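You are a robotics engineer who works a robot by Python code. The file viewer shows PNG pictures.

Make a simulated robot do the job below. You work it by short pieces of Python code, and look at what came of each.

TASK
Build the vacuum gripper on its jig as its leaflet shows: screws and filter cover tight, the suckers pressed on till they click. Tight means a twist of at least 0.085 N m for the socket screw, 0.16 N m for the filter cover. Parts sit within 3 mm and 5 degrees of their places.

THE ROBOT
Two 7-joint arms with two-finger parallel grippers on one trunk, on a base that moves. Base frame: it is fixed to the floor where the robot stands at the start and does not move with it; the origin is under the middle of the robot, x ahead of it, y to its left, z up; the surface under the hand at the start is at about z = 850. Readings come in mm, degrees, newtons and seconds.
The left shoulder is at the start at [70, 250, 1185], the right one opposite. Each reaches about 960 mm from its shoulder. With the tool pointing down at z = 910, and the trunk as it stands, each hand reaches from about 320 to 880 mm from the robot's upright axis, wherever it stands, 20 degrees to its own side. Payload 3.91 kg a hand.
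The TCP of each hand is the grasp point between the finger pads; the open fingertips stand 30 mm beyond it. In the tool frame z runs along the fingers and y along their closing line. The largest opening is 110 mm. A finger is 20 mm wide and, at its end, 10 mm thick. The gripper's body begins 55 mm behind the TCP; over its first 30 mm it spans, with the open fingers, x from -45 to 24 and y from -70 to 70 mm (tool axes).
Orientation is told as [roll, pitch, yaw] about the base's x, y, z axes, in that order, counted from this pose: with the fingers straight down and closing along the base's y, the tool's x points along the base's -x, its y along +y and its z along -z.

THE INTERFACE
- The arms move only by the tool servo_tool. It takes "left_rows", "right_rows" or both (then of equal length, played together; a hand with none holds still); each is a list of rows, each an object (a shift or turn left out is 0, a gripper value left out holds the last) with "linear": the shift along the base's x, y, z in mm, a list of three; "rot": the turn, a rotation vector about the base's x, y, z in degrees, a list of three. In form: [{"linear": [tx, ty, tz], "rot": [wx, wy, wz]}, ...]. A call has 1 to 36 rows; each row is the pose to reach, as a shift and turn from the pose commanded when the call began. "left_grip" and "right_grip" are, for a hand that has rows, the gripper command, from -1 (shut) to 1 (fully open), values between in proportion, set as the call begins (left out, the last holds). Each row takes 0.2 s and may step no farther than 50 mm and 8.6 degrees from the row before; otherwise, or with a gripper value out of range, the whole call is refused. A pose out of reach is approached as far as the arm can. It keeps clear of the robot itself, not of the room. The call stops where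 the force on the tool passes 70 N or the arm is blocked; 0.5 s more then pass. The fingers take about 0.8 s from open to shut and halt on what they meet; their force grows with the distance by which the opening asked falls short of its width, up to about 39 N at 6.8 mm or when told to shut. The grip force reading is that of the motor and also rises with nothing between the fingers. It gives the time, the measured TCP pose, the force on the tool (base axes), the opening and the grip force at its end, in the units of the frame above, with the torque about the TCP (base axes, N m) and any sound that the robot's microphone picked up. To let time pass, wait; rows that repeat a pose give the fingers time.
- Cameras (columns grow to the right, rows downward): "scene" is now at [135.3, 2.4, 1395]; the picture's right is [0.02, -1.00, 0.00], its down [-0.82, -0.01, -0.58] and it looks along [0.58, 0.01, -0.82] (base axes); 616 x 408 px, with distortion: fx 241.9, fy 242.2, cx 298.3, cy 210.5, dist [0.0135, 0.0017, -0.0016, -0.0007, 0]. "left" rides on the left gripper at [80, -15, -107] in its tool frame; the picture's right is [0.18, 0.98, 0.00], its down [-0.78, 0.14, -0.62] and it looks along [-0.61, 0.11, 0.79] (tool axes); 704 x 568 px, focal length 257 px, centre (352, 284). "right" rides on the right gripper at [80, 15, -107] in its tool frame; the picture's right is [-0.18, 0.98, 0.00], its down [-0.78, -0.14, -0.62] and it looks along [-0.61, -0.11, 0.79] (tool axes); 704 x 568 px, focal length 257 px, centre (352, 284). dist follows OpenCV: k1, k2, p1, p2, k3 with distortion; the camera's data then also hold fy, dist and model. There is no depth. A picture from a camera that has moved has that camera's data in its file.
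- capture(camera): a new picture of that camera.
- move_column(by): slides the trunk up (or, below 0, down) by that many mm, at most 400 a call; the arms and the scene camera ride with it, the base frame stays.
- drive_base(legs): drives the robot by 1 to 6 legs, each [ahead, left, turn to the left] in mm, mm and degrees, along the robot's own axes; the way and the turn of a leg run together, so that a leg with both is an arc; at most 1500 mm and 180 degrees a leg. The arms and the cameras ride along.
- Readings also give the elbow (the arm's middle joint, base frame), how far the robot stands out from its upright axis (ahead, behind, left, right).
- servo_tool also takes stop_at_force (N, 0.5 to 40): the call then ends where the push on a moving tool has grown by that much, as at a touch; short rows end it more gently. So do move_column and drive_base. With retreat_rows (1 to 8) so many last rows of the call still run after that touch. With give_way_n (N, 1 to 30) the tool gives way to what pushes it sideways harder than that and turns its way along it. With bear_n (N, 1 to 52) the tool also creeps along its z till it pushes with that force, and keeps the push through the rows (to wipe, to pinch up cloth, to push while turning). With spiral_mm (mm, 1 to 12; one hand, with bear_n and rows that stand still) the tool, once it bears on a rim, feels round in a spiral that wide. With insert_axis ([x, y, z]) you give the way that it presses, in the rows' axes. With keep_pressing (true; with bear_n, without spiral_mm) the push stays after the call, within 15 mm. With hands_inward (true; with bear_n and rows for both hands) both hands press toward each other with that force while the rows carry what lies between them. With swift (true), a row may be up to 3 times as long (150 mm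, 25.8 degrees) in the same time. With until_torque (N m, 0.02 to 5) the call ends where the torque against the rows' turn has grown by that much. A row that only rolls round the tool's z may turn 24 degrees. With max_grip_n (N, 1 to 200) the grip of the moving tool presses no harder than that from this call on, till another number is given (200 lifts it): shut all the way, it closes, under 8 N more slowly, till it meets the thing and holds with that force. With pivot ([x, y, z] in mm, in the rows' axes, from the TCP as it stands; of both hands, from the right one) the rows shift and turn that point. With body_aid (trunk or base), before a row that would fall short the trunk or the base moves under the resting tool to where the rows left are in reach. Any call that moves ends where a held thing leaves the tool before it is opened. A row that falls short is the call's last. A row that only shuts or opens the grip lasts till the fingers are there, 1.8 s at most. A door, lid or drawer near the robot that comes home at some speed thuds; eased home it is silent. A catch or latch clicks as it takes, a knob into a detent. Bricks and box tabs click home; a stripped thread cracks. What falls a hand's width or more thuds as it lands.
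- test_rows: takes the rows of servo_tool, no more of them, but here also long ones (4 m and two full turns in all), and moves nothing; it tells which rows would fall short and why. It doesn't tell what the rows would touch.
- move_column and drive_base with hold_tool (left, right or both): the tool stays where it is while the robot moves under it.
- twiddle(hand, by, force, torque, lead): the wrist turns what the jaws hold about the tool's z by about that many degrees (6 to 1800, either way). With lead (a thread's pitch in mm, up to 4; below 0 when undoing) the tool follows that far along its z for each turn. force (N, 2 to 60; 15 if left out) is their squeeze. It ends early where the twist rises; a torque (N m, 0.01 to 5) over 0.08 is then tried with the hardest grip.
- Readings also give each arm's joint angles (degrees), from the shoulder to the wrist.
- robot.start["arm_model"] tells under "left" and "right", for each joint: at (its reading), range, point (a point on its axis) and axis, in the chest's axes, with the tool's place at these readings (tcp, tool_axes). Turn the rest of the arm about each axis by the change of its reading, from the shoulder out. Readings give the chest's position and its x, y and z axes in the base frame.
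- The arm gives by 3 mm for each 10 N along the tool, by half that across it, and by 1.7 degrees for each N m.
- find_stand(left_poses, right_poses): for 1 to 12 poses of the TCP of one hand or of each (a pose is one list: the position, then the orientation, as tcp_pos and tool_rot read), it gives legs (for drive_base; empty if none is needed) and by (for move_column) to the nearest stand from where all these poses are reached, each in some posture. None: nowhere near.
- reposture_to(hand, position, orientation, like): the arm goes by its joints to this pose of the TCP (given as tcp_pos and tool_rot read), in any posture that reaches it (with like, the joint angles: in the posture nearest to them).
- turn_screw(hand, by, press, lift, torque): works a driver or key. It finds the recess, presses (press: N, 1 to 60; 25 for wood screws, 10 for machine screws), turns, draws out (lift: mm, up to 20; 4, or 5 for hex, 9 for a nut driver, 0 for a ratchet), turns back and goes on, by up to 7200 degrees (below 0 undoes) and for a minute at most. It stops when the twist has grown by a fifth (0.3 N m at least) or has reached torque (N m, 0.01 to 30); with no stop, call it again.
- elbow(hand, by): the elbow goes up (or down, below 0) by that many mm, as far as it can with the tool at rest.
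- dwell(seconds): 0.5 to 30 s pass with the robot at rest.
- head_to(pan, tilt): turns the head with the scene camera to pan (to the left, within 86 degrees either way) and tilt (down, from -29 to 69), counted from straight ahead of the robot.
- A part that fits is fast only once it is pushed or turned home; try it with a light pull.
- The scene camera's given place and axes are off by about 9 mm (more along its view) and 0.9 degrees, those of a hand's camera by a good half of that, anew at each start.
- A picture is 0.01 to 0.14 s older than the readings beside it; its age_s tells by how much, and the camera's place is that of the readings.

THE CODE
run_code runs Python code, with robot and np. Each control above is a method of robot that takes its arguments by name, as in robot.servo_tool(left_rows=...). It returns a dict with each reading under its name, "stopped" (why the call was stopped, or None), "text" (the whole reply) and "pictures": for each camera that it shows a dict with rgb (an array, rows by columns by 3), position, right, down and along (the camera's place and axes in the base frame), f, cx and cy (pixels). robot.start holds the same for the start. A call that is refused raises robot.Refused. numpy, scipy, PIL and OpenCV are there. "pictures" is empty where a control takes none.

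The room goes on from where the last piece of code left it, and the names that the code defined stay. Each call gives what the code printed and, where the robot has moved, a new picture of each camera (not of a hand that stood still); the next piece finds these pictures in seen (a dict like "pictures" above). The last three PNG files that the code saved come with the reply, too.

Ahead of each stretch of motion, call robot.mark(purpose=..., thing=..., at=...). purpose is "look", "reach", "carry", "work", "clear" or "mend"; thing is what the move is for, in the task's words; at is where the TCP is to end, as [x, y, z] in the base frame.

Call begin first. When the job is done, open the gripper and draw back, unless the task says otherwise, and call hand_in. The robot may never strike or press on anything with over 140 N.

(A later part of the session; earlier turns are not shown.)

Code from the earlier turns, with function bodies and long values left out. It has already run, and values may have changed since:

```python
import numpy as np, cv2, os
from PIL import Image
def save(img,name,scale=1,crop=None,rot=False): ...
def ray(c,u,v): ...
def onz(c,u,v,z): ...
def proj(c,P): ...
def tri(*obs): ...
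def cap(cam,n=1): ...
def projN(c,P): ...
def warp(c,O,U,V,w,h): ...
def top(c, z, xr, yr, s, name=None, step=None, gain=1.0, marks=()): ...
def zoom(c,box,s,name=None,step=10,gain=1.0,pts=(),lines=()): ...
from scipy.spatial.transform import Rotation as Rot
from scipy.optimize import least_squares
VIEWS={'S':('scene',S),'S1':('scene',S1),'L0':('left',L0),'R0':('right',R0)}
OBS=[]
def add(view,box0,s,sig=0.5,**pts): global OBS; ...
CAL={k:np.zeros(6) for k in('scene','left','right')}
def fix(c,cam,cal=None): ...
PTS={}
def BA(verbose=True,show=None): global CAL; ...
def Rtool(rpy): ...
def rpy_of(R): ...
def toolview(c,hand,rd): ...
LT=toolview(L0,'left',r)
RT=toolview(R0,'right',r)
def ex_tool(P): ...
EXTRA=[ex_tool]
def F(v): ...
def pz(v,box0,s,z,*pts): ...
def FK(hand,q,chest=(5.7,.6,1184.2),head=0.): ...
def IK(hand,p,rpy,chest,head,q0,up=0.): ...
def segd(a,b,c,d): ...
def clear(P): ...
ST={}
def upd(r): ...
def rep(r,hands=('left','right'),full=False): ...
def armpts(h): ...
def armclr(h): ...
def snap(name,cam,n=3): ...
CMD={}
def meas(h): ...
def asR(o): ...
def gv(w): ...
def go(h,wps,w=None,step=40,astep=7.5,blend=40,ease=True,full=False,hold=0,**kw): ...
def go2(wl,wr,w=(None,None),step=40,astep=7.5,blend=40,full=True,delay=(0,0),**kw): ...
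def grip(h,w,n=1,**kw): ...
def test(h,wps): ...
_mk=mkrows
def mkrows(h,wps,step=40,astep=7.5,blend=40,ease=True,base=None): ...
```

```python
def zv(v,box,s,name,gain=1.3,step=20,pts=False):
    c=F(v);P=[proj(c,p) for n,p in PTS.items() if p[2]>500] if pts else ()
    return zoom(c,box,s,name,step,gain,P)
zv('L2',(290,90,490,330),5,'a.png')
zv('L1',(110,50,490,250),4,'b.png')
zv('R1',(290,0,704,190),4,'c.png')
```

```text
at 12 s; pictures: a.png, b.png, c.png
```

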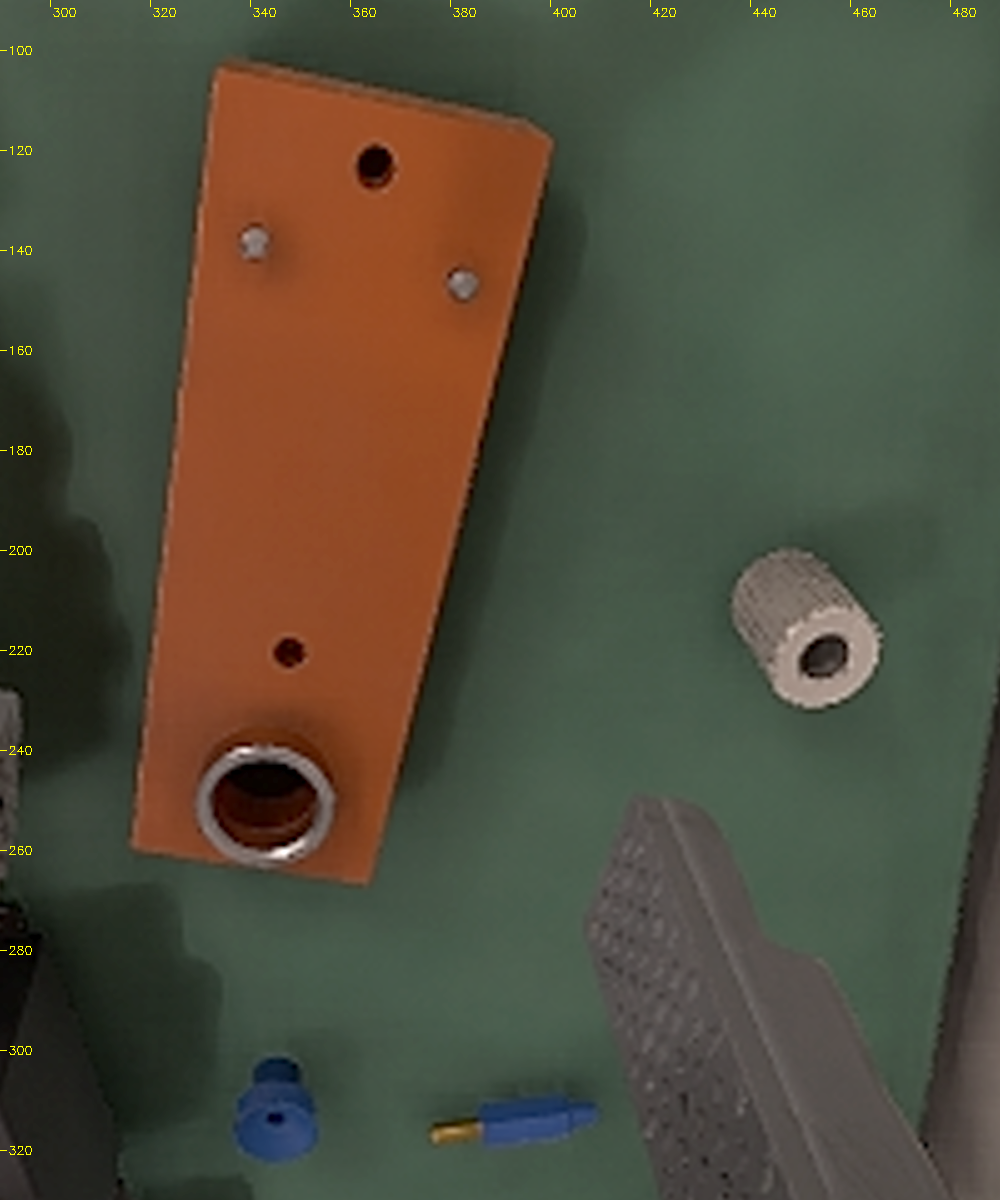

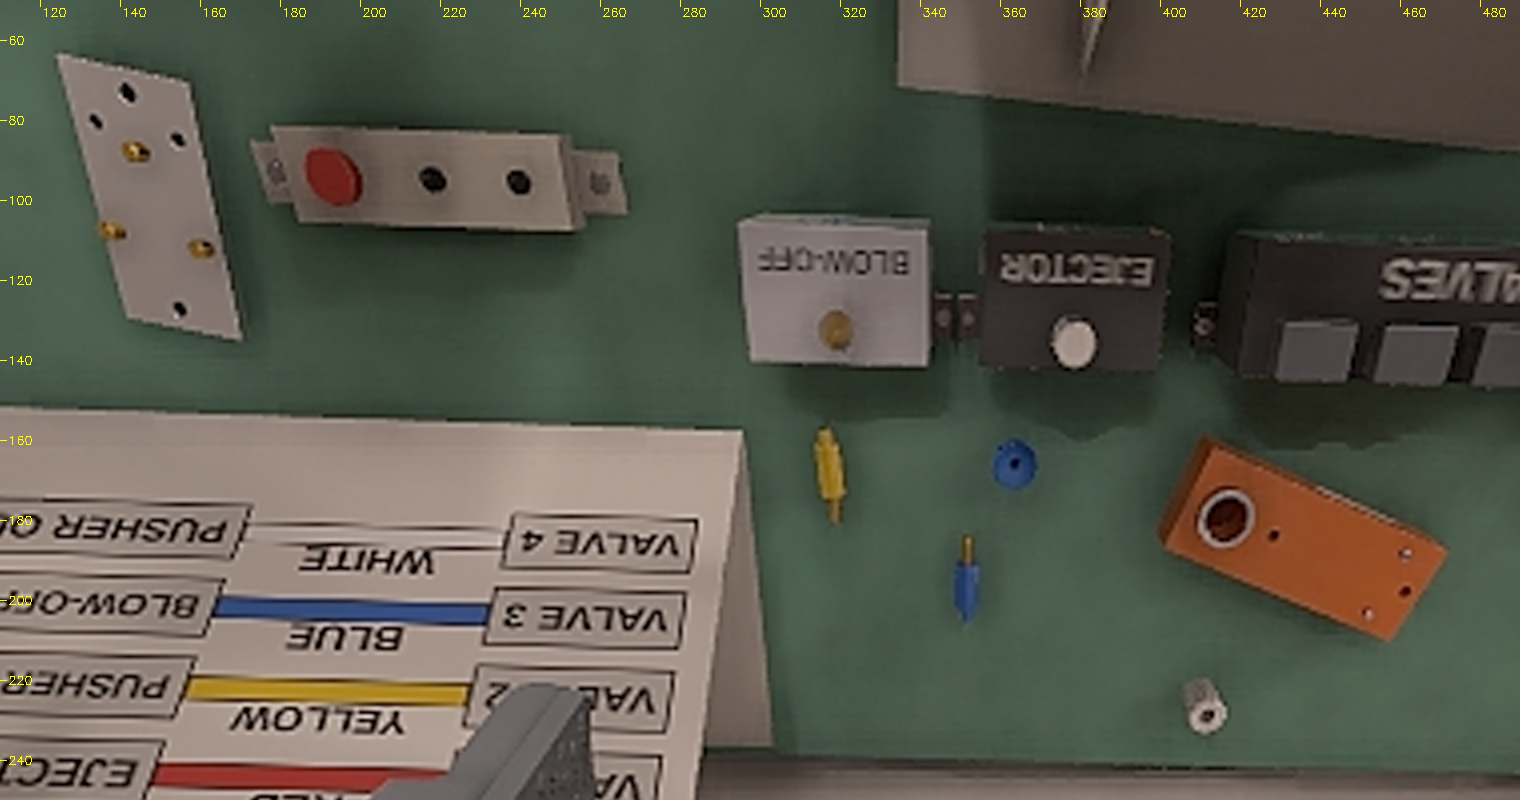

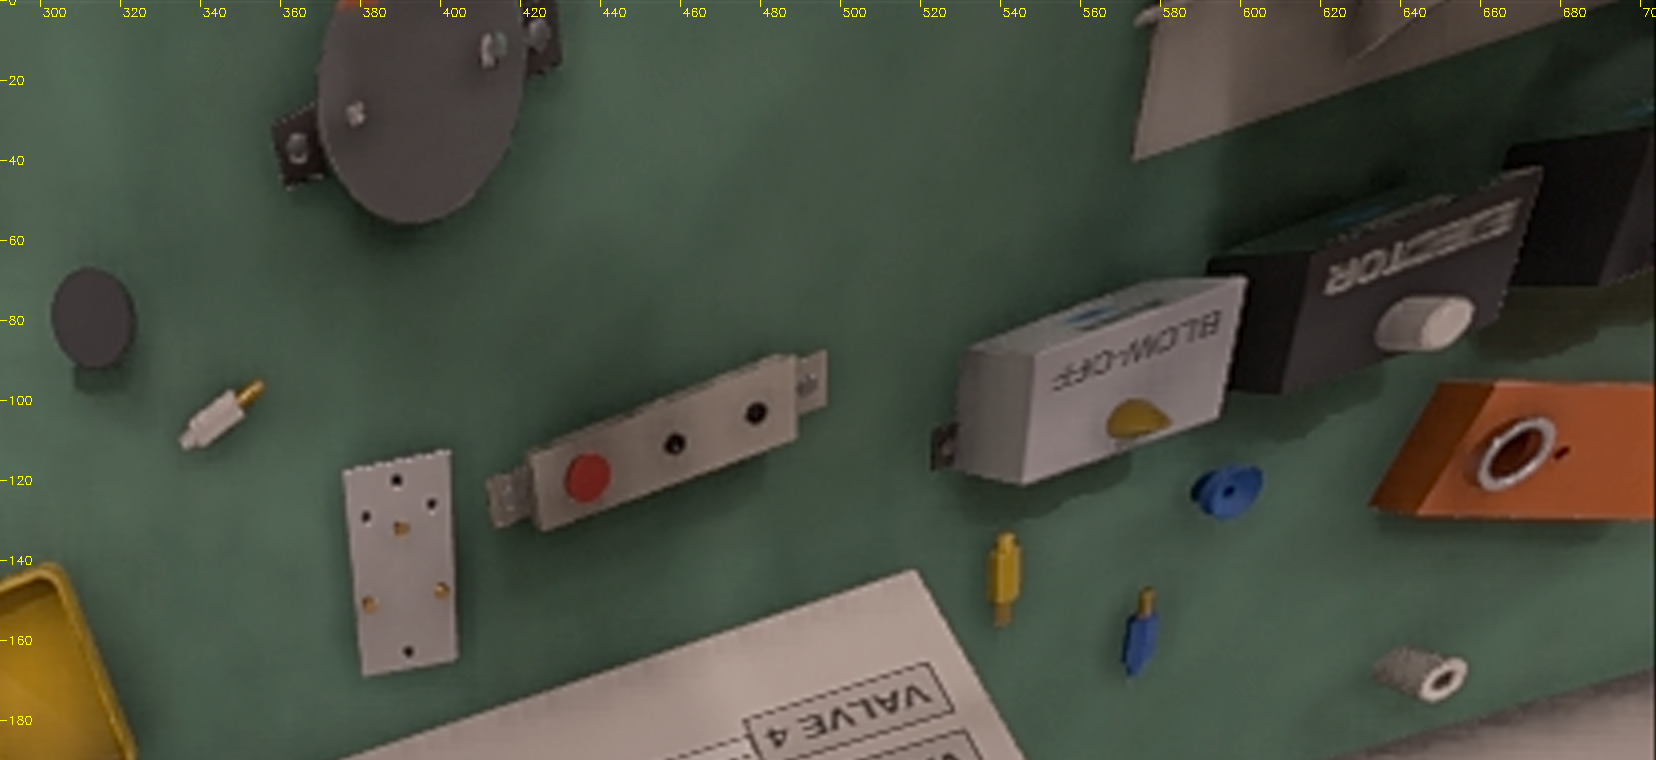

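```python
add('L2',(290,90),5,bodyFLt=(216,69),bodyBLt=(553,139),bodyBRt=(370,885),bodyFRt=(133,847),h2=(375,167),h1=(289,652),ring=(265,805),filtTop=(824,656),sBhole=(276,1117))
add('L1',(110,50),4,plFR=(57,53),plFL=(188,83),plBL=(241,340),plBR=(127,316),plH1=(127,93),plD2=(96,121),plD1=(177,139),plH2=(179,309),holdFR=(271,125),holdFL=(560,135),holdBL=(574,231),holdBR=(299,221),scr1=(518,182),scr2=(431,179),boFR=(738,225),boFL=(931,231),boBL=(928,366),boBR=(752,360),ejTop=(1074,342),footC=(898,86),signL=(742,431),sBhole=(1014,464),ring=(1226,518),h1=(1274,535),h2=(1405,591),bodyFLt=(1448,550),bodyBLt=(1391,641),bodyBRt=(1168,547),filtTop=(1207,715))
add('R1',(290,0),4,plFR=(343,471),plFL=(450,450),plBL=(458,658),plBR=(362,676),plH1=(396,480),plD2=(366,516),plD1=(431,504),plH2=(408,651),holdBL=(797,437),holdBR=(541,531),scr1=(757,412),scr2=(676,443),red=(589,477),boFR=(1036,353),boFL=(1246,277),boBL=(1220,416),boBR=(1024,485),ejTop=(1446,321),footC=(1133,161),signL=(916,569),sBhole=(1229,491),ring=(1516,455),h1=(1562,452),bodyBRb=(1369,505),bodyBRt=(1418,516),bodyFRt=(1495,381),filtTop=(1442,679))
VP={}
def prj(c,P):
    q=P-c['position']; X=np.stack([q@c['right'],q@c['down'],q@c['along']],-1)
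    x=X[...,0]/X[...,2];y=X[...,1]/X[...,2]
    if 'dist' in c:
        k1,k2,p1,p2,k3=c['dist'];r2=x*x+y*y;f=1+k1*r2+k2*r2*r2
        x,y=x*f+2*p1*x*y+p2*(r2+2*x*x),y*f+p1*(r2+2*y*y)+2*p2*x*y
    return np.stack([c['cx']+c['f']*x,c['cy']+c.get('fy',c['f'])*y],-1)
def F(v): 
    k=VIEWS[v][0];return fix(VIEWS[v][1],k,{k:CAL[k]+VP.get(v,0)})
def BA(show=(),verbose=True,it=6):
    names=sorted({o[1] for o in OBS}); names=[n for n in names if sum(o[1]==n for o in OBS)>=2 or n in PTS]
    for n in names:
        if n not in PTS: PTS[n]=tri(*[(F(o[0]),o[2],o[3]) for o in OBS if o[1]==n])[0]
    idx={n:i for i,n in enumerate(names)};cams=['scene','left','right']
    G={}
    for o in OBS:
        if o[1] in idx: G.setdefault(o[0],[]).append(o)
    vs=list(G);o1=18+6*len(vs);N=o1+3*len(names)
    x=np.concatenate([CAL[k] for k in cams]+[VP.get(v,np.zeros(6)) for v in vs]+[PTS[n] for n in names])
    sg=np.array([7,7,9,.6,.6,.6]+[3,3,5,.4,.4,.4]*2+sum([[.15]*3+[.04]*3 if v in('LT','RT') else ([1.]*3+[.15]*3 if v[0]=='S' else [.35]*3+[.07]*3) for v in vs],[]))
    for _ in range(it):
        H=np.eye(N)*1e-6;g=np.zeros(N);D={}
        H[np.arange(o1),np.arange(o1)]+=1/sg**2;g[:o1]+=x[:o1]/sg**2
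        P=x[o1:].reshape(-1,3)
        for j,v in enumerate(vs):
            k,c=VIEWS[v];ci=6*cams.index(k);p=x[ci:ci+6]+x[18+6*j:24+6*j]
            I=np.array([idx[o[1]] for o in G[v]]);U=np.array([o[2:5] for o in G[v]])
            c0=fix(c,k,{k:p});u0=prj(c0,P[I]);e=u0-U[:,:2];D[v]=e
            Jc=np.stack([(prj(fix(c,k,{k:p+1e-3*d}),P[I])-u0)/1e-3 for d in np.eye(6)],-1)
            Jp=np.stack([(prj(c0,P[I]+1e-3*d)-u0)/1e-3 for d in np.eye(3)],-1)
            for m,i in enumerate(I):
                w=1/U[m,2]**2;w/=np.sqrt(1+(e[m]@e[m])*w/4)
                J=np.c_[Jc[m],Jc[m],Jp[m]];ii=np.r_[ci:ci+6,18+6*j:24+6*j,o1+3*i:o1+3*i+3]
                H[np.ix_(ii,ii)]+=w*J.T@J;g[ii]+=w*J.T@e[m]
        class Tr(dict):
            used=set()
            def __getitem__(s,k): s.used.add(k);return dict.__getitem__(s,k)
        for f in EXTRA:
            PD=Tr({n:P[i].copy() for n,i in idx.items()});PD.used=set();e=np.atleast_1d(f(PD));J=np.zeros((len(e),N))
            for n in list(PD.used):
                for a in range(3):
                    PD[n][a]+=1e-3;J[:,o1+3*idx[n]+a]=(f(PD)-e)/1e-3;PD[n][a]-=1e-3
            H+=J.T@J;g+=J.T@e
        x=x-np.linalg.solve(H,g)
    for i,k in enumerate(cams):CAL[k]=x[6*i:6*i+6]
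    for j,v in enumerate(vs):VP[v]=x[18+6*j:24+6*j]
    for n,i in idx.items():PTS[n]=x[o1+3*i:o1+3*i+3]
    sd=np.sqrt(np.diag(np.linalg.inv(H)))
    if verbose:
        for i,k in enumerate(cams[1:],1): print(k,CAL[k],'+-',sd[6*i:6*i+6])
        print(' '.join('%s:%.2f%s'%(v,np.sqrt((D[v]**2).mean()),[G[v][i][1] for i in np.where(np.linalg.norm(D[v],axis=1)>1.5)[0]] or '') for v in vs[-8:]))
    for n in show: print(n,PTS[n],sd[o1+3*idx[n]:o1+3*idx[n]+3])
OBS=[(a,b,c_,d,e*.6) for a,b,c_,d,e in OBS]
_add=add
def add(view,box0,s,sig=.3,**p): _add(view,box0,s,sig,**p)
BA(['bodyFLt','bodyBLt','bodyBRt','bodyFRt','h1','h2','ring','filtTop','sBhole','footC','plH1','plH2','plD1','plD2','plFL','plFR','plBL','plBR','holdFL','holdBR','scr1','scr2','red','tFp','tBp']);print(VP)
bc=np.array([PTS[k] for k in('bodyBRt','bodyFRt','bodyFLt','bodyBLt')]);ax=bc[2]+bc[3]-bc[0]-bc[1]
print(bc.mean(0),np.degrees(np.arctan2(ax[1],ax[0])),[np.linalg.norm(bc[i]-bc[i-1]).round(1) for i in range(4)])
```

```text
left [-1.73 -2.72  8.23  0.16  0.05  0.03] +- [0.3  0.54 0.92 0.1  0.07 0.06]
right [-2.09  1.5   2.92 -0.62 -0.16 -0.26] +- [0.26 0.55 0.94 0.11 0.07 0.05]
R0:0.15 S:0.23 S1:0.33 LT:0.47['tBp'] RT:0.34 L2:0.08 L1:0.26 R1:0.20
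bodyFLt [746.51 548.46 878.74] [0.48 0.56 1.44]
bodyBLt [795.49 522.16 878.67] [0.51 0.54 1.45]
bodyBRt [724.02 390.56 878.37] [0.5  0.5  1.19]
bodyFRt [675.26 417.29 877.85] [0.54 0.52 1.2 ]
h1 [725.19 451.3  878.68] [0.48 0.49 1.21]
h2 [766.69 527.64 878.46] [0.48 0.54 1.39]
ring [710.16 423.22 887.27] [0.48 0.49 1.17]
filtTop [829.67 415.79 879.14] [0.53 0.52 1.26]
sBhole [673.05 312.62 864.63] [0.51 0.49 1.19]
footC [507.45 275.83 848.6 ] [0.56 0.63 1.21]
plH1 [463.94 -77.26 853.14] [0.74 0.54 1.34]
plH2 [ 547.04 -104.39  853.11] [0.75 0.57 1.21]
plD1 [482.93 -64.54 853.19] [0.71 0.54 1.16]
plD2 [471.81 -98.73 852.66] [0.76 0.55 1.36]
plFL [464.24 -47.32 853.24] [0.7  0.53 1.14]
plFR [ 447.   -100.98  853.01] [0.75 0.55 1.34]
plBL [564.32 -80.11 853.04] [0.74 0.55 1.2 ]
plBR [ 546.99 -134.08  852.39] [0.84 0.58 1.41]
holdFL [505.1  117.88 866.52] [0.6  0.51 1.11]
holdBR [520.6  -17.05 866.62] [0.67 0.52 1.14]
scr1 [519.34  95.03 871.93] [0.6  0.48 1.09]
scr2 [513.19  55.3  872.21] [0.62 0.49 1.09]
red [506.32  10.82 875.58] [0.65 0.5  1.11]
tFp [ 9.35 54.94 29.31] [0.23 0.26 0.68]
tBp [-9.36 55.23 29.13] [0.24 0.32 0.73]
{'L0': array([ 0.22, -0.09, -0.01,  0.  , -0.01,  0.08]), 'R0': array([-0.08, -0.2 ,  0.08,  0.04, -0.  , -0.02]), 'S': array([ 0.25,  0.75, -0.07, -0.09,  0.07, -0.1 ]), 'S1': array([ 0.02, -0.56, -0.01,  0.04, -0.05,  0.1 ]), 'LT': array([-0.1 , -0.05,  0.06,  0.  , -0.02, -0.01]), 'RT': array([-0.02,  0.03, -0.06,  0.01, -0.01,  0.01]), 'L2': array([ 0.22,  0.2 ,  0.13, -0.04,  0.04,  0.01]), 'L1': array([ 0.1 ,  0.11, -0.38,  0.04,  0.03, -0.05]), 'R1': array([ 0.17,  0.08,  0.26, -0.08,  0.02, -0.02])}
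[735.32 469.62 878.41] 61.49236563135143 [np.float64(149.8), np.float64(55.6), np.float64(149.3), np.float64(55.6)]
at 12 s; pictures: none, as the robot has not moved
```

```python
class NoCmd(dict):
    def __setitem__(s,k,v): pass
CMD=NoCmd()
robot.mark(purpose="reach",thing="gripper body (orange block)",at=[740.6,479.3,886])
r=go('left',[([740.6,479.3,922],-118.5)],full=True)
snap('L3','left');
zv('L3',(200,100,520,350),4,'a.png')
```

```text
t 13.6 stopped: None {"left joints allow a turn about the tool's z of": [80.0, -260.0]}
  left [740.4, 476.5, 924.5] [0.3, 0.1, -118.4] F [-0.4, -0.1, -0.9] T [0.03, -0.02, -0.02] w 70.1 0.1
    q [54.6, 60.6, -80.6, 70.1, 80.6, -63.3, -90.4] elbow [432.5, 611.8, 1284.1] clr 108
  base [17.4, 128.4, -17.7] chest [24.4, 127.3, 1403.4]
at 14 s; pictures: scene, left, a.png
```

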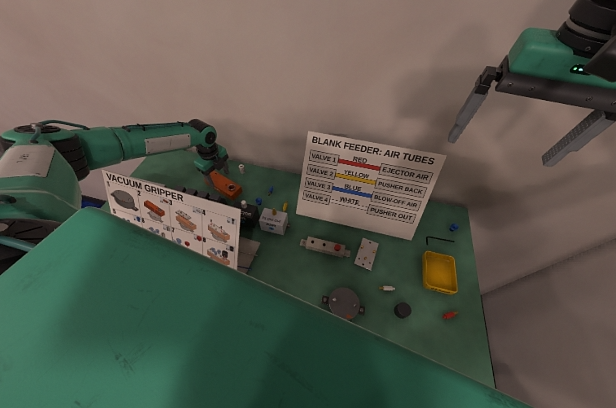

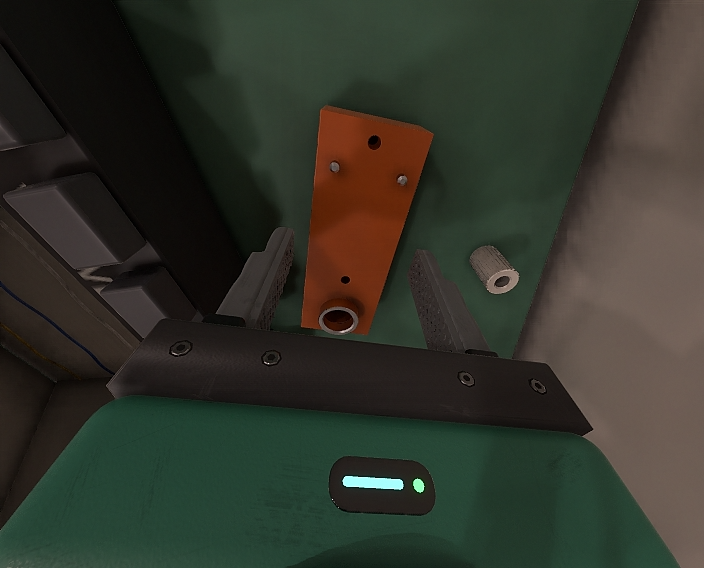

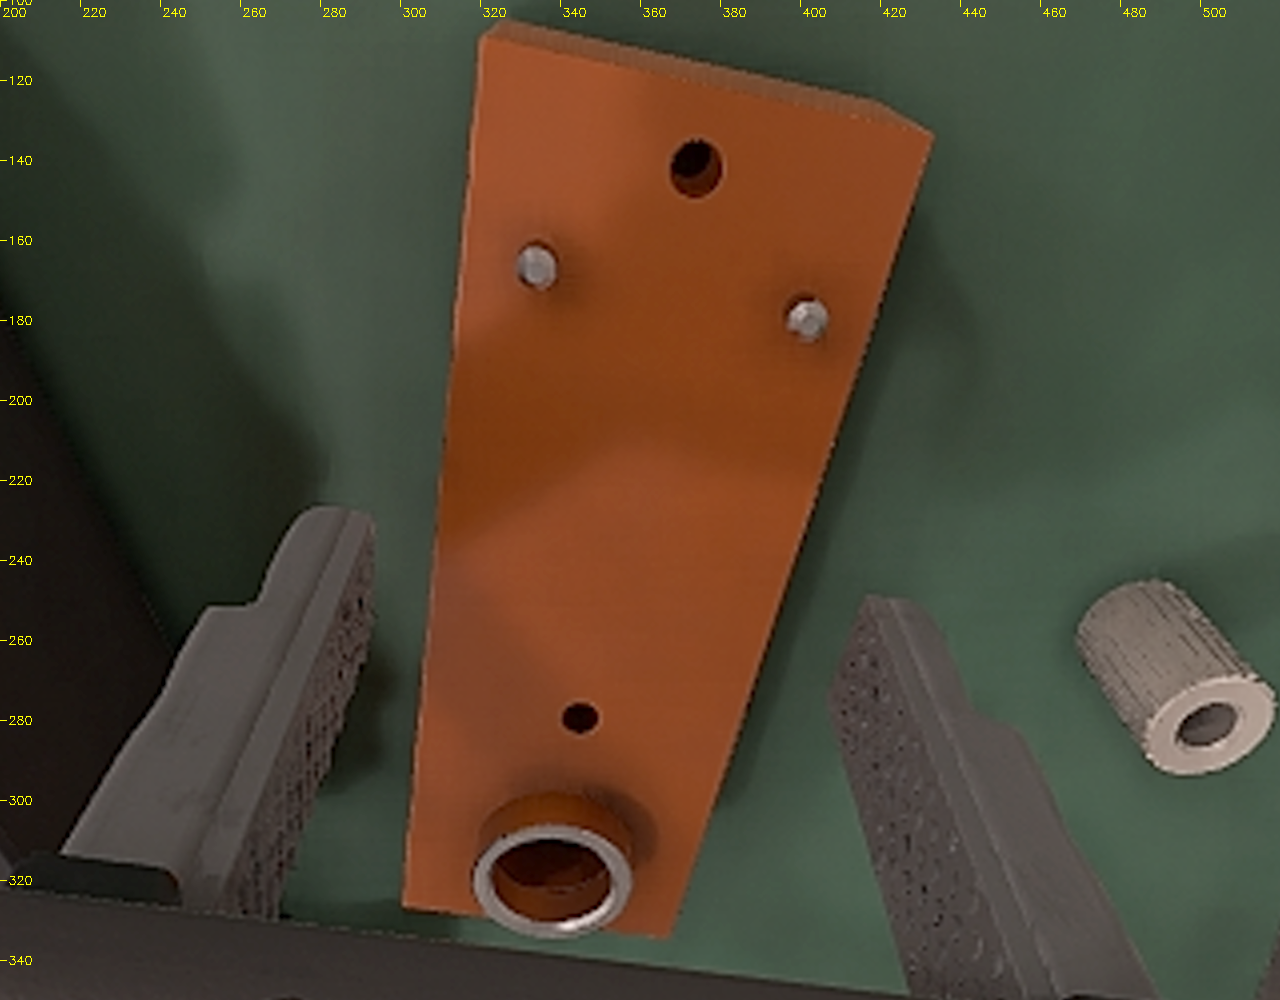

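```python
def camM(c): 
    U,_,Vt=np.linalg.svd(np.stack([c['right'],c['down'],c['along']],1));return U@Vt
def tcp_from(c,h):
    T=LT if h=='left' else RT
    R=camM(c)@camM(T).T;return c['position']-R@T['position'],R
for v in('L1','L2','L3'):
    p,R=tcp_from(VIEWS[v][1],'left');print(v,p,rpy_of(R))
add('L3',(200,100),4,bodyFLt=(481,37),bodyBLt=(935,134),bodyBRt=(671,937),bodyFRt=(402,905),h2=(696,169),h1=(580,718),ring=(553,882),filtTop=(1207,725),dwF=(537,268),dwB=(809,320),bodyFLb=(502,19),bodyBLb=(876,101))
add('L2',(290,90),5,dwF=(254,243),dwB=(463,285))
add('L0',(220,150),6,sig=.6,dwF=(1235,952),dwB=(1151,1012),bodyFLb=(1277,896))
BA(['bodyFLt','bodyBLt','bodyBRt','bodyFRt','h1','h2','ring','filtTop','dwF','dwB','bodyFLb','bodyFRb','footC']);print(VP['L3'],VP['L2'])
bc=np.array([PTS[k] for k in('bodyBRt','bodyFRt','bodyFLt','bodyBLt')]);ax=bc[2]+bc[3]-bc[0]-bc[1]
print(bc.mean(0),np.degrees(np.arctan2(ax[1],ax[0])),[np.linalg.norm(bc[i]-bc[i-1]).round(1) for i in range(4)])
print(robot.capture(camera='left')['text'])
# finger profile in the tool frame
c=F('LT')
for a,b in [(372,515),(310,510),(258,602),(207,607),(160,700),(65,850)]:
    p,d=ray(c,200+a/4,100+b/4);print(p+d*(9.5-p[0])/d[0])
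```

```text
L1 [ 610.28  295.47 1364.72] [ -0.03   0.13 -17.63]
L2 [ 741.16  481.67 1027.67] [  -0.25   -0.3  -118.72]
L3 [739.83 478.08 922.43] [   0.42    0.12 -118.3 ]
left [-1.75 -2.79  8.36  0.12  0.06  0.03] +- [0.29 0.53 0.89 0.08 0.07 0.06]
right [-2.11  1.43  3.04 -0.65 -0.14 -0.25] +- [0.26 0.54 0.91 0.1  0.07 0.05]
S:0.23 S1:0.33 LT:0.47['tBp'] RT:0.34 L2:0.14 L1:0.26 R1:0.20 L3:0.09
bodyFLt [746.66 548.37 879.19] [0.37 0.45 1.27]
bodyBLt [795.55 522.05 879.21] [0.4  0.44 1.24]
bodyBRt [724.38 390.74 878.54] [0.39 0.44 1.03]
bodyFRt [675.24 417.33 878.19] [0.43 0.45 1.04]
h1 [725.32 451.36 878.97] [0.37 0.42 1.03]
h2 [766.81 527.49 879.01] [0.36 0.43 1.21]
ring [710.29 423.16 887.81] [0.38 0.42 1.01]
filtTop [829.67 415.72 879.73] [0.41 0.46 1.05]
dwF [744.62 524.01 884.25] [0.39 0.48 1.63]
dwB [776.14 506.74 883.55] [0.38 0.55 1.6 ]
bodyFLb [746.9  548.53 848.86] [0.42 0.47 1.98]
bodyFRb [675.89 418.34 846.67] [0.71 0.85 1.35]
footC [507.77 275.93 848.72] [0.48 0.6  1.16]
[-0.11 -0.04  0.13 -0.    0.   -0.03] [ 0.32  0.24  0.05 -0.04  0.05  0.04]
[735.46 469.62 878.78] 61.47872363996565 [np.float64(149.4), np.float64(55.9), np.float64(149.2), np.float64(55.5)]
taken
[  9.5  -35.58  29.05]
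[  9.5  -43.62  27.62]
[  9.5  -44.05   3.13]
[  9.5  -49.03   0.52]
[  9.5  -48.24 -17.34]
[  9.5  -48.75 -38.84]
at 14 s; pictures: none, as the robot has not moved
```

```python
LT['position']=np.array([80,-15,-107.]);RT['position']=np.array([80,15,-107.])
a=np.array([-60.53,10.9,78.85]);a/=np.linalg.norm(a);rr=np.array([a[1],-a[0],0]);rr/=np.linalg.norm(rr)
LT['along'],LT['right'],LT['down']=a,rr,np.cross(a,rr)
a=a*[1,-1,1];rr=rr*[-1,1,1];RT['along'],RT['right'],RT['down']=a,rr,np.cross(a,rr)
print(LT['right'],LT['down'],RT['down'])
RD={'L0':([512.1,339.1,1145.2],[-.1,.2,.1]),'L1':([611.3,297.1,1367.1],[-.1,.1,-17.6]),'L2':([741.4,480.9,1029.1],[-.2,-.2,-118.9]),'L3':([740.4,476.5,924.5],[.3,.1,-118.4]),'R0':([483.5,-136.2,1185.9],[-.1,.1,0]),'R1':([437.4,-147.8,1404.7],[-.1,.1,-17.7])}
for v in RD:
    p,R=tcp_from(VIEWS[v][1],VIEWS[v][0]);print(v,p,p-RD[v][0],rpy_of(R)-RD[v][1])
BA(['h1','footC']);print({v:VP[v].round(2).tolist() for v in RD})
bak=(dict(VIEWS),dict(CAL),dict(VP),dict(PTS))
for v in RD:
    h=VIEWS[v][0];T=LT if h=='left' else RT;R=Rtool(RD[v][1]);d=dict(VIEWS[v][1]);d['position']=np.array(RD[v][0])+R@T['position']
    for k in('right','down','along'):d[k]=R@T[k]
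    VIEWS[v]=(h,d)
BA(['h1','footC']);print({v:VP[v].round(2).tolist() for v in RD})
for D_,b in zip((VIEWS,CAL,VP,PTS),bak): D_.update(b)
print(seen['left']['position'],VIEWS['L3'][1]['position'],r['pictures'].keys())
```

```text
[0.18 0.98 0.  ] [-0.78  0.14 -0.62] [-0.78 -0.14 -0.62]
L0 [ 512.29  340.49 1147.27] [0.19 1.39 2.07] [-0.04  0.01 -0.06]
L1 [ 610.88  296.74 1366.79] [-0.42 -0.36 -0.31] [ 0.03  0.04 -0.09]
L2 [ 742.3   480.85 1029.73] [ 0.9  -0.05  0.63] [-0.09 -0.09  0.13]
L3 [740.95 477.26 924.51] [0.55 0.76 0.01] [0.08 0.04 0.05]
R0 [ 482.   -136.61 1185.21] [-1.5  -0.41 -0.69] [ 0.02  0.05 -0.05]
R1 [ 436.62 -147.24 1405.23] [-0.78  0.56  0.53] [-0.05 -0.02 -0.01]
left [-0.31 -1.4   7.01  0.11 -0.11  0.08] +- [0.3  0.53 0.89 0.08 0.07 0.06]
right [-2.67 -0.23  2.7  -0.74 -0.13 -0.11] +- [0.26 0.54 0.91 0.1  0.07 0.05]
S:0.23 S1:0.32 LT:0.47 RT:0.35 L2:0.15 L1:0.25 R1:0.19 L3:0.09
h1 [725.9 450.9 880.7] [0.37 0.42 1.03]
footC [508.13 275.94 850.04] [0.48 0.6  1.16]
{'L0': [-0.02, -0.15, 0.13, -0.01, -0.05, 0.08], 'L1': [0.02, 0.05, -0.35, 0.06, 0.01, -0.04], 'L2': [0.31, 0.18, 0.05, -0.02, 0.04, 0.03], 'L3': [-0.28, -0.15, 0.13, 0.01, -0.01, -0.03], 'R0': [0.19, 0.03, 0.04, 0.0, 0.03, 0.03], 'R1': [0.03, 0.17, 0.1, -0.06, 0.04, 0.01]}
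left [-0.13 -1.56  6.37  0.03 -0.09  0.03] +- [0.3  0.53 0.89 0.08 0.07 0.06]
right [-2.89 -0.4   2.1  -0.79 -0.1  -0.17] +- [0.26 0.54 0.91 0.1  0.07 0.05]
S:0.23 S1:0.30 LT:0.48['tBp'] RT:0.34 L2:0.16 L1:0.28 R1:0.19 L3:0.10
h1 [725.73 450.71 881.06] [0.37 0.42 1.03]
footC [508.46 275.6  849.99] [0.48 0.6  1.16]
{'L0': [0.37, 0.4, -0.44, -0.06, -0.06, 0.05], 'L1': [-0.22, -0.4, 0.08, 0.11, 0.0, -0.01], 'L2': [0.47, 0.4, 0.06, -0.07, 0.09, 0.01], 'L3': [-0.25, -0.42, 0.1, 0.05, -0.0, -0.02], 'R0': [-0.04, -0.19, 0.08, 0.05, -0.02, -0.0], 'R1': [0.12, 0.23, 0.14, -0.1, 0.06, -0.01]}
[ 765.   554.9 1031.6] [ 765.   554.9 1031.6] dict_keys([])
at 14 s; pictures: none, as the robot has not moved
```

```python
BA(verbose=False)
def rel(h,d=(0,0,0),o=None,**kw):
    p,R=meas(h);return go(h,[(p+d,o)],**kw)
r=rel('left',(0,0,-36),-118.5,step=15,full=True)
r=grip('left',0)
snap('L4','left');zv('L4',(200,100,520,350),4,'a.png')
```

```text
t 15.1 stopped: None {"left joints allow a turn about the tool's z of": [80.0, -260.0]}
  left [738.0, 476.7, 887.9] [-0.2, 0.1, -118.5] F [-1.1, 0.9, 0.5] T [-0.02, 0.01, 0.04] w 70.1 0.1
    q [52.0, 57.4, -80.6, 65.0, 80.7, -61.0, -92.4] elbow [435.8, 599.1, 1263.7] clr 85
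  base [17.4, 128.4, -17.7] chest [24.7, 127.0, 1403.4]
t 16.0 stopped: None {'left_mean force': [-0.48, -0.2, 0.8], 'right_mean force': [-0.28, -0.02, -0.09], "left joints allow a turn about the tool's z of": [80.0, -260.0]}
  left [738.4, 476.3, 888.4] [-0.1, 0.1, -118.6] F [-3.6, 0.9, 6.5] T [0.0, -0.31, -0.01] w 56.0 38.9
at 16 s; pictures: scene, left, a.png
```

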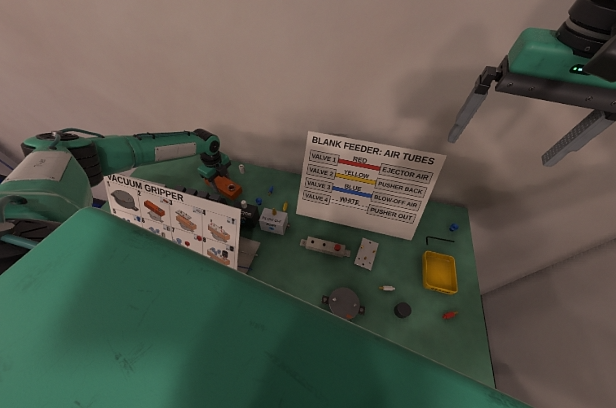

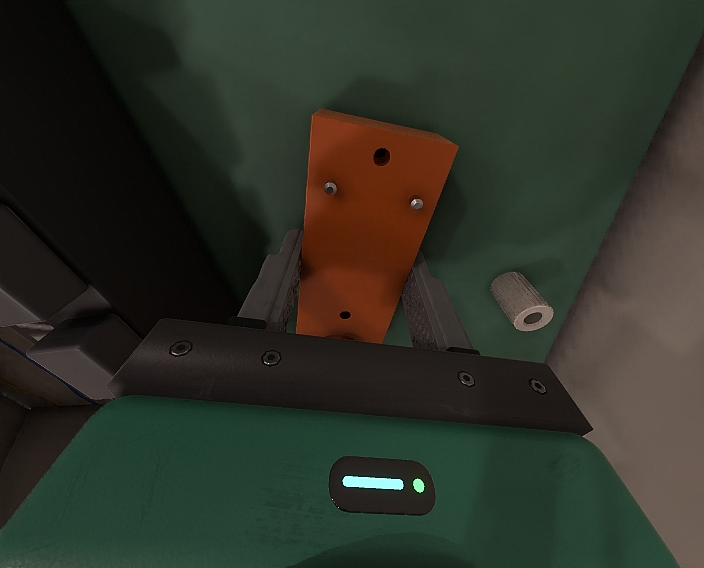

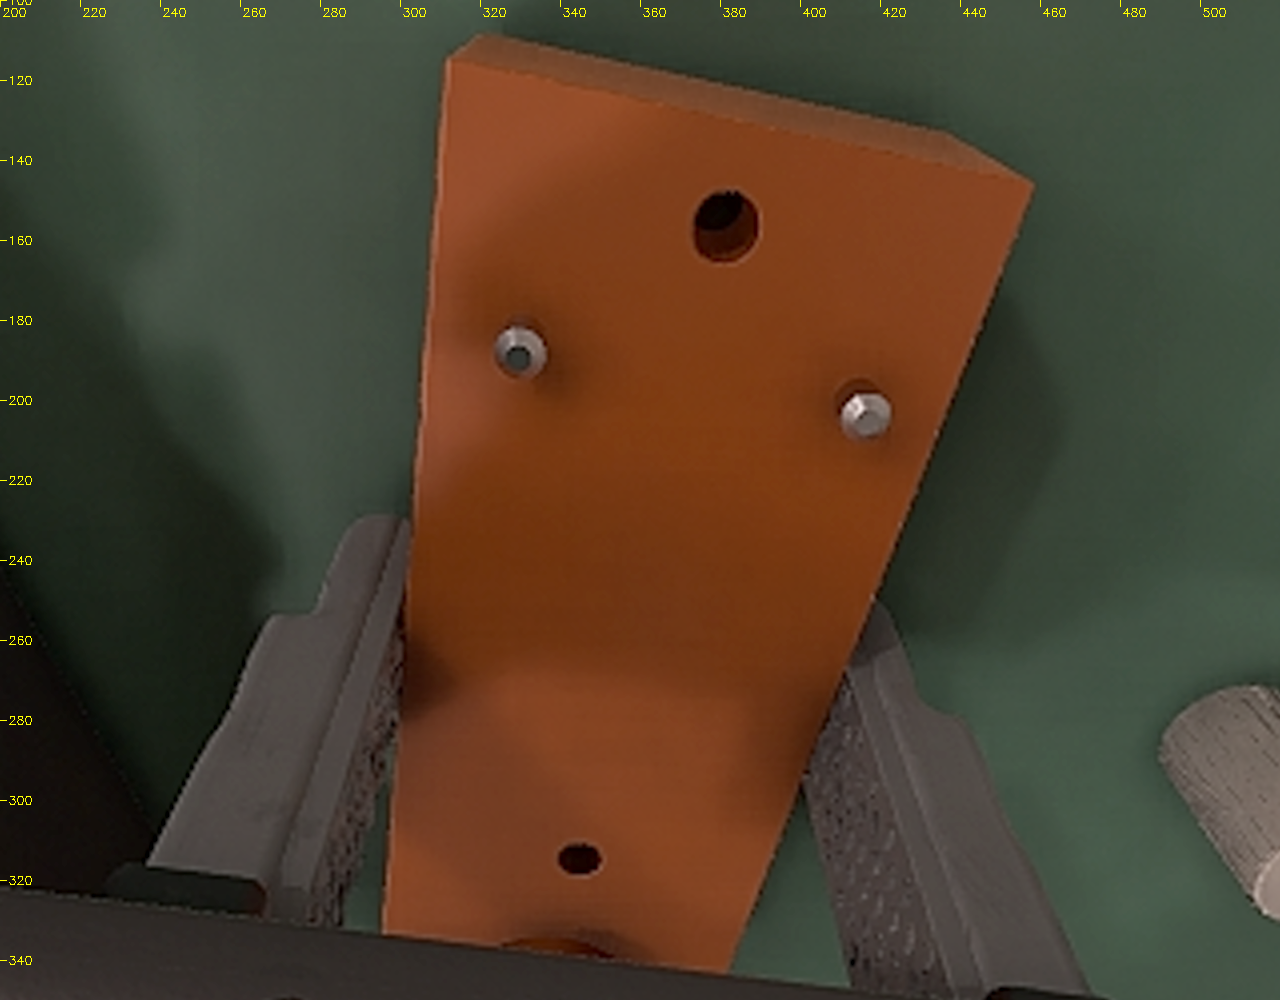

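```python
def pnp(c,model,uv,x0,prior=None):
    model=np.array(model,float);uv=np.array(uv,float)
    def f(x):
        e=(prj(c,Rot.from_euler('xyz',x[3:],degrees=True).apply(model)+x[:3])-uv).ravel()/.3
        return e if prior is None else np.r_[e,(x-x0)/prior]
    r=least_squares(f,np.array(x0,float));return r.x,np.sqrt(np.mean(r.fun[:uv.size]**2))*.3
def UV(box0,s,*p): return np.array(p,float)/s+box0
# body frame: x to the dowel end, y, z down (as the tool), origin at the top's middle
print(pnp(F('LT'),[[75,-28,0],[75,28,0],[75,-28,30],[75,28,30],[66,0,0],[-21,0,0]],UV((200,100),4,(447,60),(1035,184),(480,33),(944,133),(726,227),(579,859)),[-7,0,7,0,0,0]))
robot.mark(purpose="carry",thing="gripper body (orange block)",at=[330,-5,918])
r=go('left',[([738.4,476.3,1040],None),([640,230,1050],-108),([470,60,1005],-99)],blend=70,step=35,full=True)
snap('L5','left')
```

```text
(array([-9.27,  0.18,  9.  ,  0.92, -0.16,  0.31]), np.float64(0.46921000618779307))
t 21.1 stopped: None {"left joints allow a turn about the tool's z of": [180.0, -200.0]}
  left [470.7, 58.8, 1003.6] [-0.1, -0.2, -99.2] F [0.0, 0.3, -7.9] T [0.02, -0.01, 0.0] w 56.0 39.1
    q [58.0, 30.3, -86.5, 112.0, 59.5, -88.1, -0.3] elbow [504.4, 431.9, 1216.3] clr 99
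  base [17.4, 128.4, -17.7] chest [24.9, 125.6, 1403.7]
at 21 s; pictures: scene, left
```

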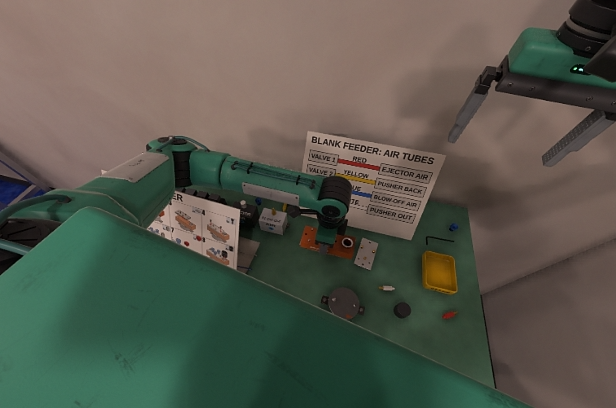

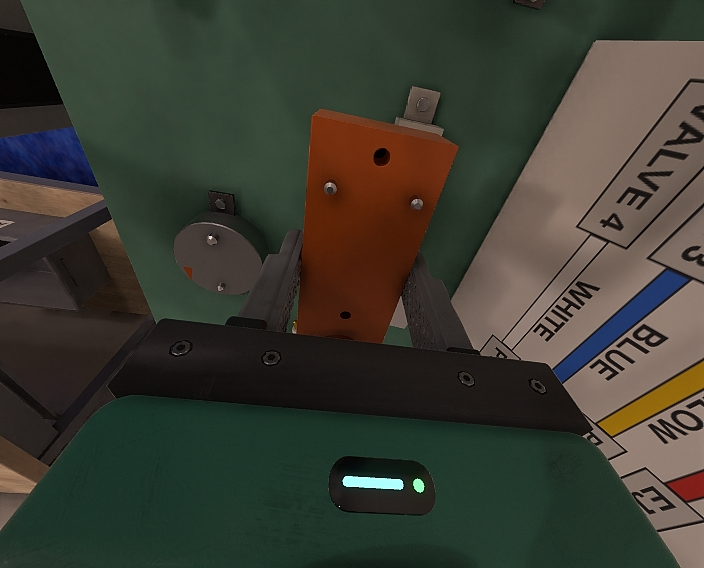

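```python
from scipy.ndimage import map_coordinates
def edgefit(cams,model,x0,rng=(3,2,1.2),prior=None,minc=4,ret=False):
    # model(x,view index)-> list of polylines (N,3)
    x=np.array(x0,float);x0=x.copy()
    for R_ in rng:
        T=[]
        for i,c in enumerate(cams):
            im=c['rgb'].astype(np.float32);im=255*(im/255)**.8;U=[];Nn=[]
            for L in model(x,i):
                u=prj(c,np.array(L));t=np.gradient(u,axis=0);t/=np.linalg.norm(t,axis=1)[:,None]+1e-9;U.append(u);Nn.append(np.c_[-t[:,1],t[:,0]])
            U=np.concatenate(U);Nn=np.concatenate(Nn);s=np.arange(-R_,R_+.01,.1)
            def smp(o):
                Q=U[:,None]+Nn[:,None]*(s+o)[None,:,None]
                return np.stack([map_coordinates(im[...,k],[Q[...,1],Q[...,0]],order=1,mode='nearest') for k in range(3)],-1)
            g=np.linalg.norm(smp(.9)+smp(.45)-smp(-.45)-smp(-.9),axis=-1)/2
            k=(g*(1-.3*(s/R_)**2)).argmax(1);gm=g[np.arange(len(k)),k]
            wq=np.clip(g-.7*gm[:,None],0,None)*(abs(s[None]-s[k][:,None])<1.01);so=(wq*s).sum(1)/(wq.sum(1)+1e-9)
            ok=(gm>minc)&(k>0)&(k<len(s)-1)&(U[:,0]>2)&(U[:,1]>2)&(U[:,0]<im.shape[1]-3)&(U[:,1]<im.shape[0]-3)
            T.append((U+Nn*so[:,None],Nn,ok))
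        def f(y):
            e=[(((prj(c,np.concatenate(model(y,i)))-T[i][0])*T[i][1]).sum(1))[T[i][2]]/.3 for i,c in enumerate(cams)]
            return np.concatenate(e+([(y-x0)/np.array(prior)] if prior is not None else []))
        r=least_squares(f,x,loss='cauchy');x=r.x
    return x,round(float(np.median(abs(r.fun))*.3),2),len(r.fun)
def circ(x,y,z,r,a0=0,a1=360,n=48):
    a=np.radians(np.linspace(a0,a1,n));return np.c_[x+r*np.cos(a),y+r*np.sin(a),np.full(n,z)]
def seg(a,b,n=20,m=.08): return np.array(a,float)+np.linspace(m,1-m,n)[:,None]*(np.array(b,float)-a)
def show(c,Ls,name=None,pad=14,size=700,gain=1.5,step=10):
    us=[prj(c,np.array(L,float)) for L in Ls];A=np.concatenate(us);lo=np.floor(A.min(0)-pad);hi=np.ceil(A.max(0)+pad);m=(hi-lo).max();ce=np.round((lo+hi)/2);s=max(1,int(size/m));m=size/s
    box=(ce[0]-int(m/2),ce[1]-int(m/2),ce[0]-int(m/2)+m+.01,ce[1]-int(m/2)+m+.01);print('box0',(int(box[0]),int(box[1])),'s',s)
    return zoom(c,box,s,name,step,gain,pts=[u[0] for u in us if len(u)==1],lines=[u for u in us if len(u)>1])[:size,:size]
def side(name,*ims): Image.fromarray(np.concatenate(ims,1)).save(name)
add('L5',(0,0),1,sig=.8,signL=(594,41))
BA(verbose=False)
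cs=[F('L5'),F('R1'),F('R0'),F('S'),F('S1')]
arcs=[(80,290),(-110,60),(-70,40),(0,360),(-60,120)]
x,e,n=edgefit(cs,lambda x,i:[circ(*x,*arcs[i])],[329,-12,880,45],rng=(4,2,1.2));print(x,e,n)
side('a.png',show(cs[0],[circ(*x)],pad=25,size=900),show(cs[3],[circ(*x)],size=900))
```

```text
[330.24 -11.89 876.57  45.16] 0.27 238
box0 (143, 183) s 6
box0 (264, 232) s 13
at 21 s; pictures: a.png
```

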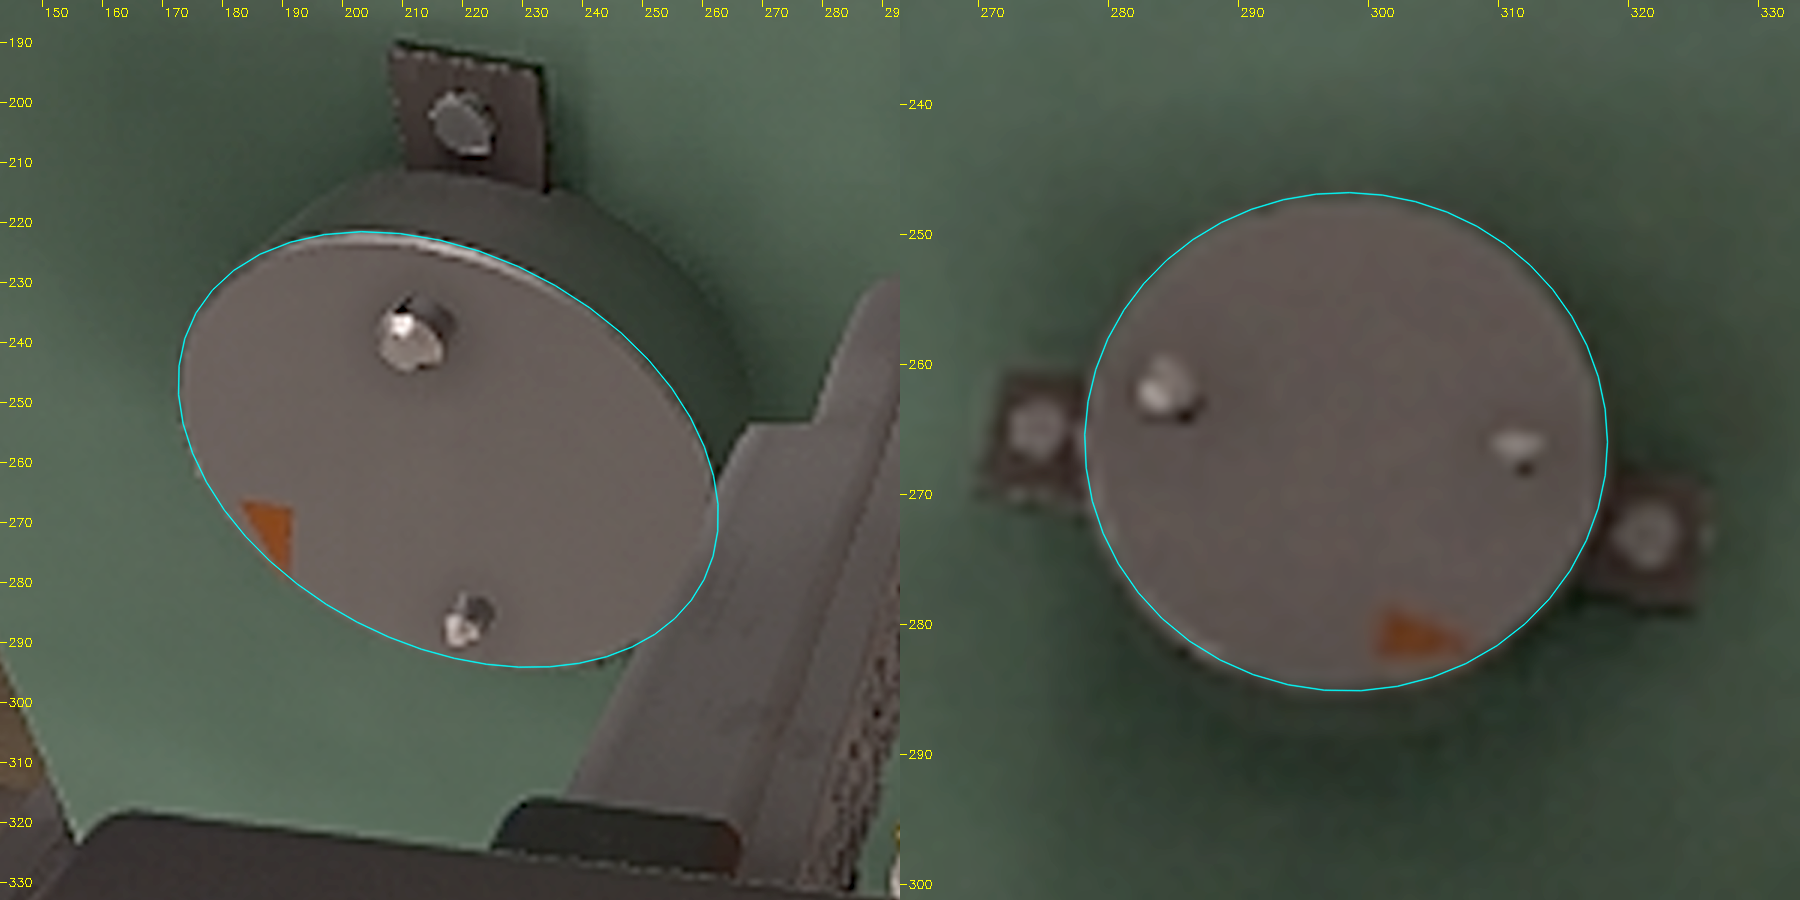

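```python
add('L5',(143,183),6,jbL=(462,126),jpL=(409,343),jpR=(461,631),ar1=(243,502),ar2=(292,509),ar3=(290,570))
add('S',(264,232),13,sig=.4,jbL=(137,427),jbR=(747,532),jpL=(263,382),jpR=(620,440),ar1=(475,660),ar2=(482,607),ar3=(572,645))
add('R1',(290,0),4,sig=.5,jbL=(538,33),jbR=(298,149),jpL=(494,47),jpR=(356,110))
BA(['jbL','jbR','jpL','jpR','ar1','ar2','ar3'])
def ang(a,b): d=PTS[a]-PTS[b];return round(np.degrees(np.arctan2(d[1],d[0])),2),round(np.linalg.norm(d),1),((PTS[a]+PTS[b])/2)
print(ang('jbL','jbR'),ang('jpL','jpR'),ang('holdFL','holdFR'),ang('holdBL','holdBR'),ang('signL','signR'))
for v,arc in (('L5',(80,290)),('S',(0,360))):
    print(v,edgefit([F(v)],lambda x,i:[circ(x[0],x[1],877,x[2],*arc)],[330,-12,45]))
def TV(v):
    h=VIEWS[v][0];c=F('LT' if h=='left' else 'RT');c['rgb']=VIEWS[v][1]['rgb'];return c
def tf(x,P): return Rot.from_euler('xyz',x[3:6],degrees=True).apply(P)+x[:3]
def bodym(x,i): return [tf(x,L) for L in [seg([75,-28,0],[-25,-28,0],40),seg([75,28,0],[-25,28,0],40),seg([75,-28,0],[75,28,0]),seg([75,-28,x[6]],[75,28,x[6]]),circ(x[7],0,0,x[9]),circ(x[8],0,0,x[9])]]
for v in('L4','L5'):
    xb,e,n=edgefit([TV(v)],bodym,[-9.3,.2,9,.9,0,.3,30,66,-21,3.1],prior=[5,5,5,.3,.3,2,2,2,2,1]);print(xb,e,n)
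side('a.png',show(TV('L5'),bodym(xb,0),size=1000,step=20))
for v in('L5',):
    p,R=tcp_from(VIEWS[v][1],'left');print(v,p,rpy_of(R))
```

```text
left [-0.33 -1.37  6.56  0.14 -0.11  0.06] +- [0.29 0.53 0.86 0.08 0.07 0.05]
right [-2.67 -0.22  2.28 -0.76 -0.15 -0.13] +- [0.26 0.54 0.89 0.09 0.06 0.05]
S1:0.31 LT:0.48 RT:0.35 L2:0.15 L1:0.25 R1:0.19 L3:0.10 L5:0.13
jbL [338.65  42.64 855.32] [0.6  0.54 1.33]
jbR [322.26 -66.4  851.26] [0.8  0.76 2.83]
jpL [335.07  18.35 885.07] [0.59 0.56 1.23]
jpR [325.35 -41.4  884.72] [0.61 0.63 1.23]
ar1 [290.53 -18.28 877.39] [0.75 0.7  1.3 ]
ar2 [299.18 -19.23 877.99] [0.73 0.71 1.3 ]
ar3 [293.04 -33.75 876.97] [0.73 0.72 1.29]
(np.float64(81.45), np.float64(110.3), array([330.46, -11.88, 853.29])) (np.float64(80.75), np.float64(60.5), array([330.21, -11.52, 884.89])) (np.float64(80.89), np.float64(130.9), array([494.7 ,  52.82, 868.55])) (np.float64(81.0), np.float64(131.1), array([530.35,  47.54, 869.32])) (np.float64(80.54), np.float64(420.0), array([606.26, -40.8 , 854.5 ]))
L5 (array([330.48, -11.76,  45.1 ]), 0.28, 48)
S (array([329.47, -11.65,  44.88]), 0.14, 48)
[ -8.88  -0.07   8.31   0.19   0.09   0.26  31.12  65.99 -21.24   3.2 ] 0.12 226
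[ -8.94   0.07   8.59   0.31   0.23   0.17  30.49  66.04 -21.52   3.22] 0.11 226
box0 (249, 89) s 4
L5 [ 470.98   60.19 1004.34] [ -0.05  -0.25 -99.11]
at 21 s; pictures: a.png
```

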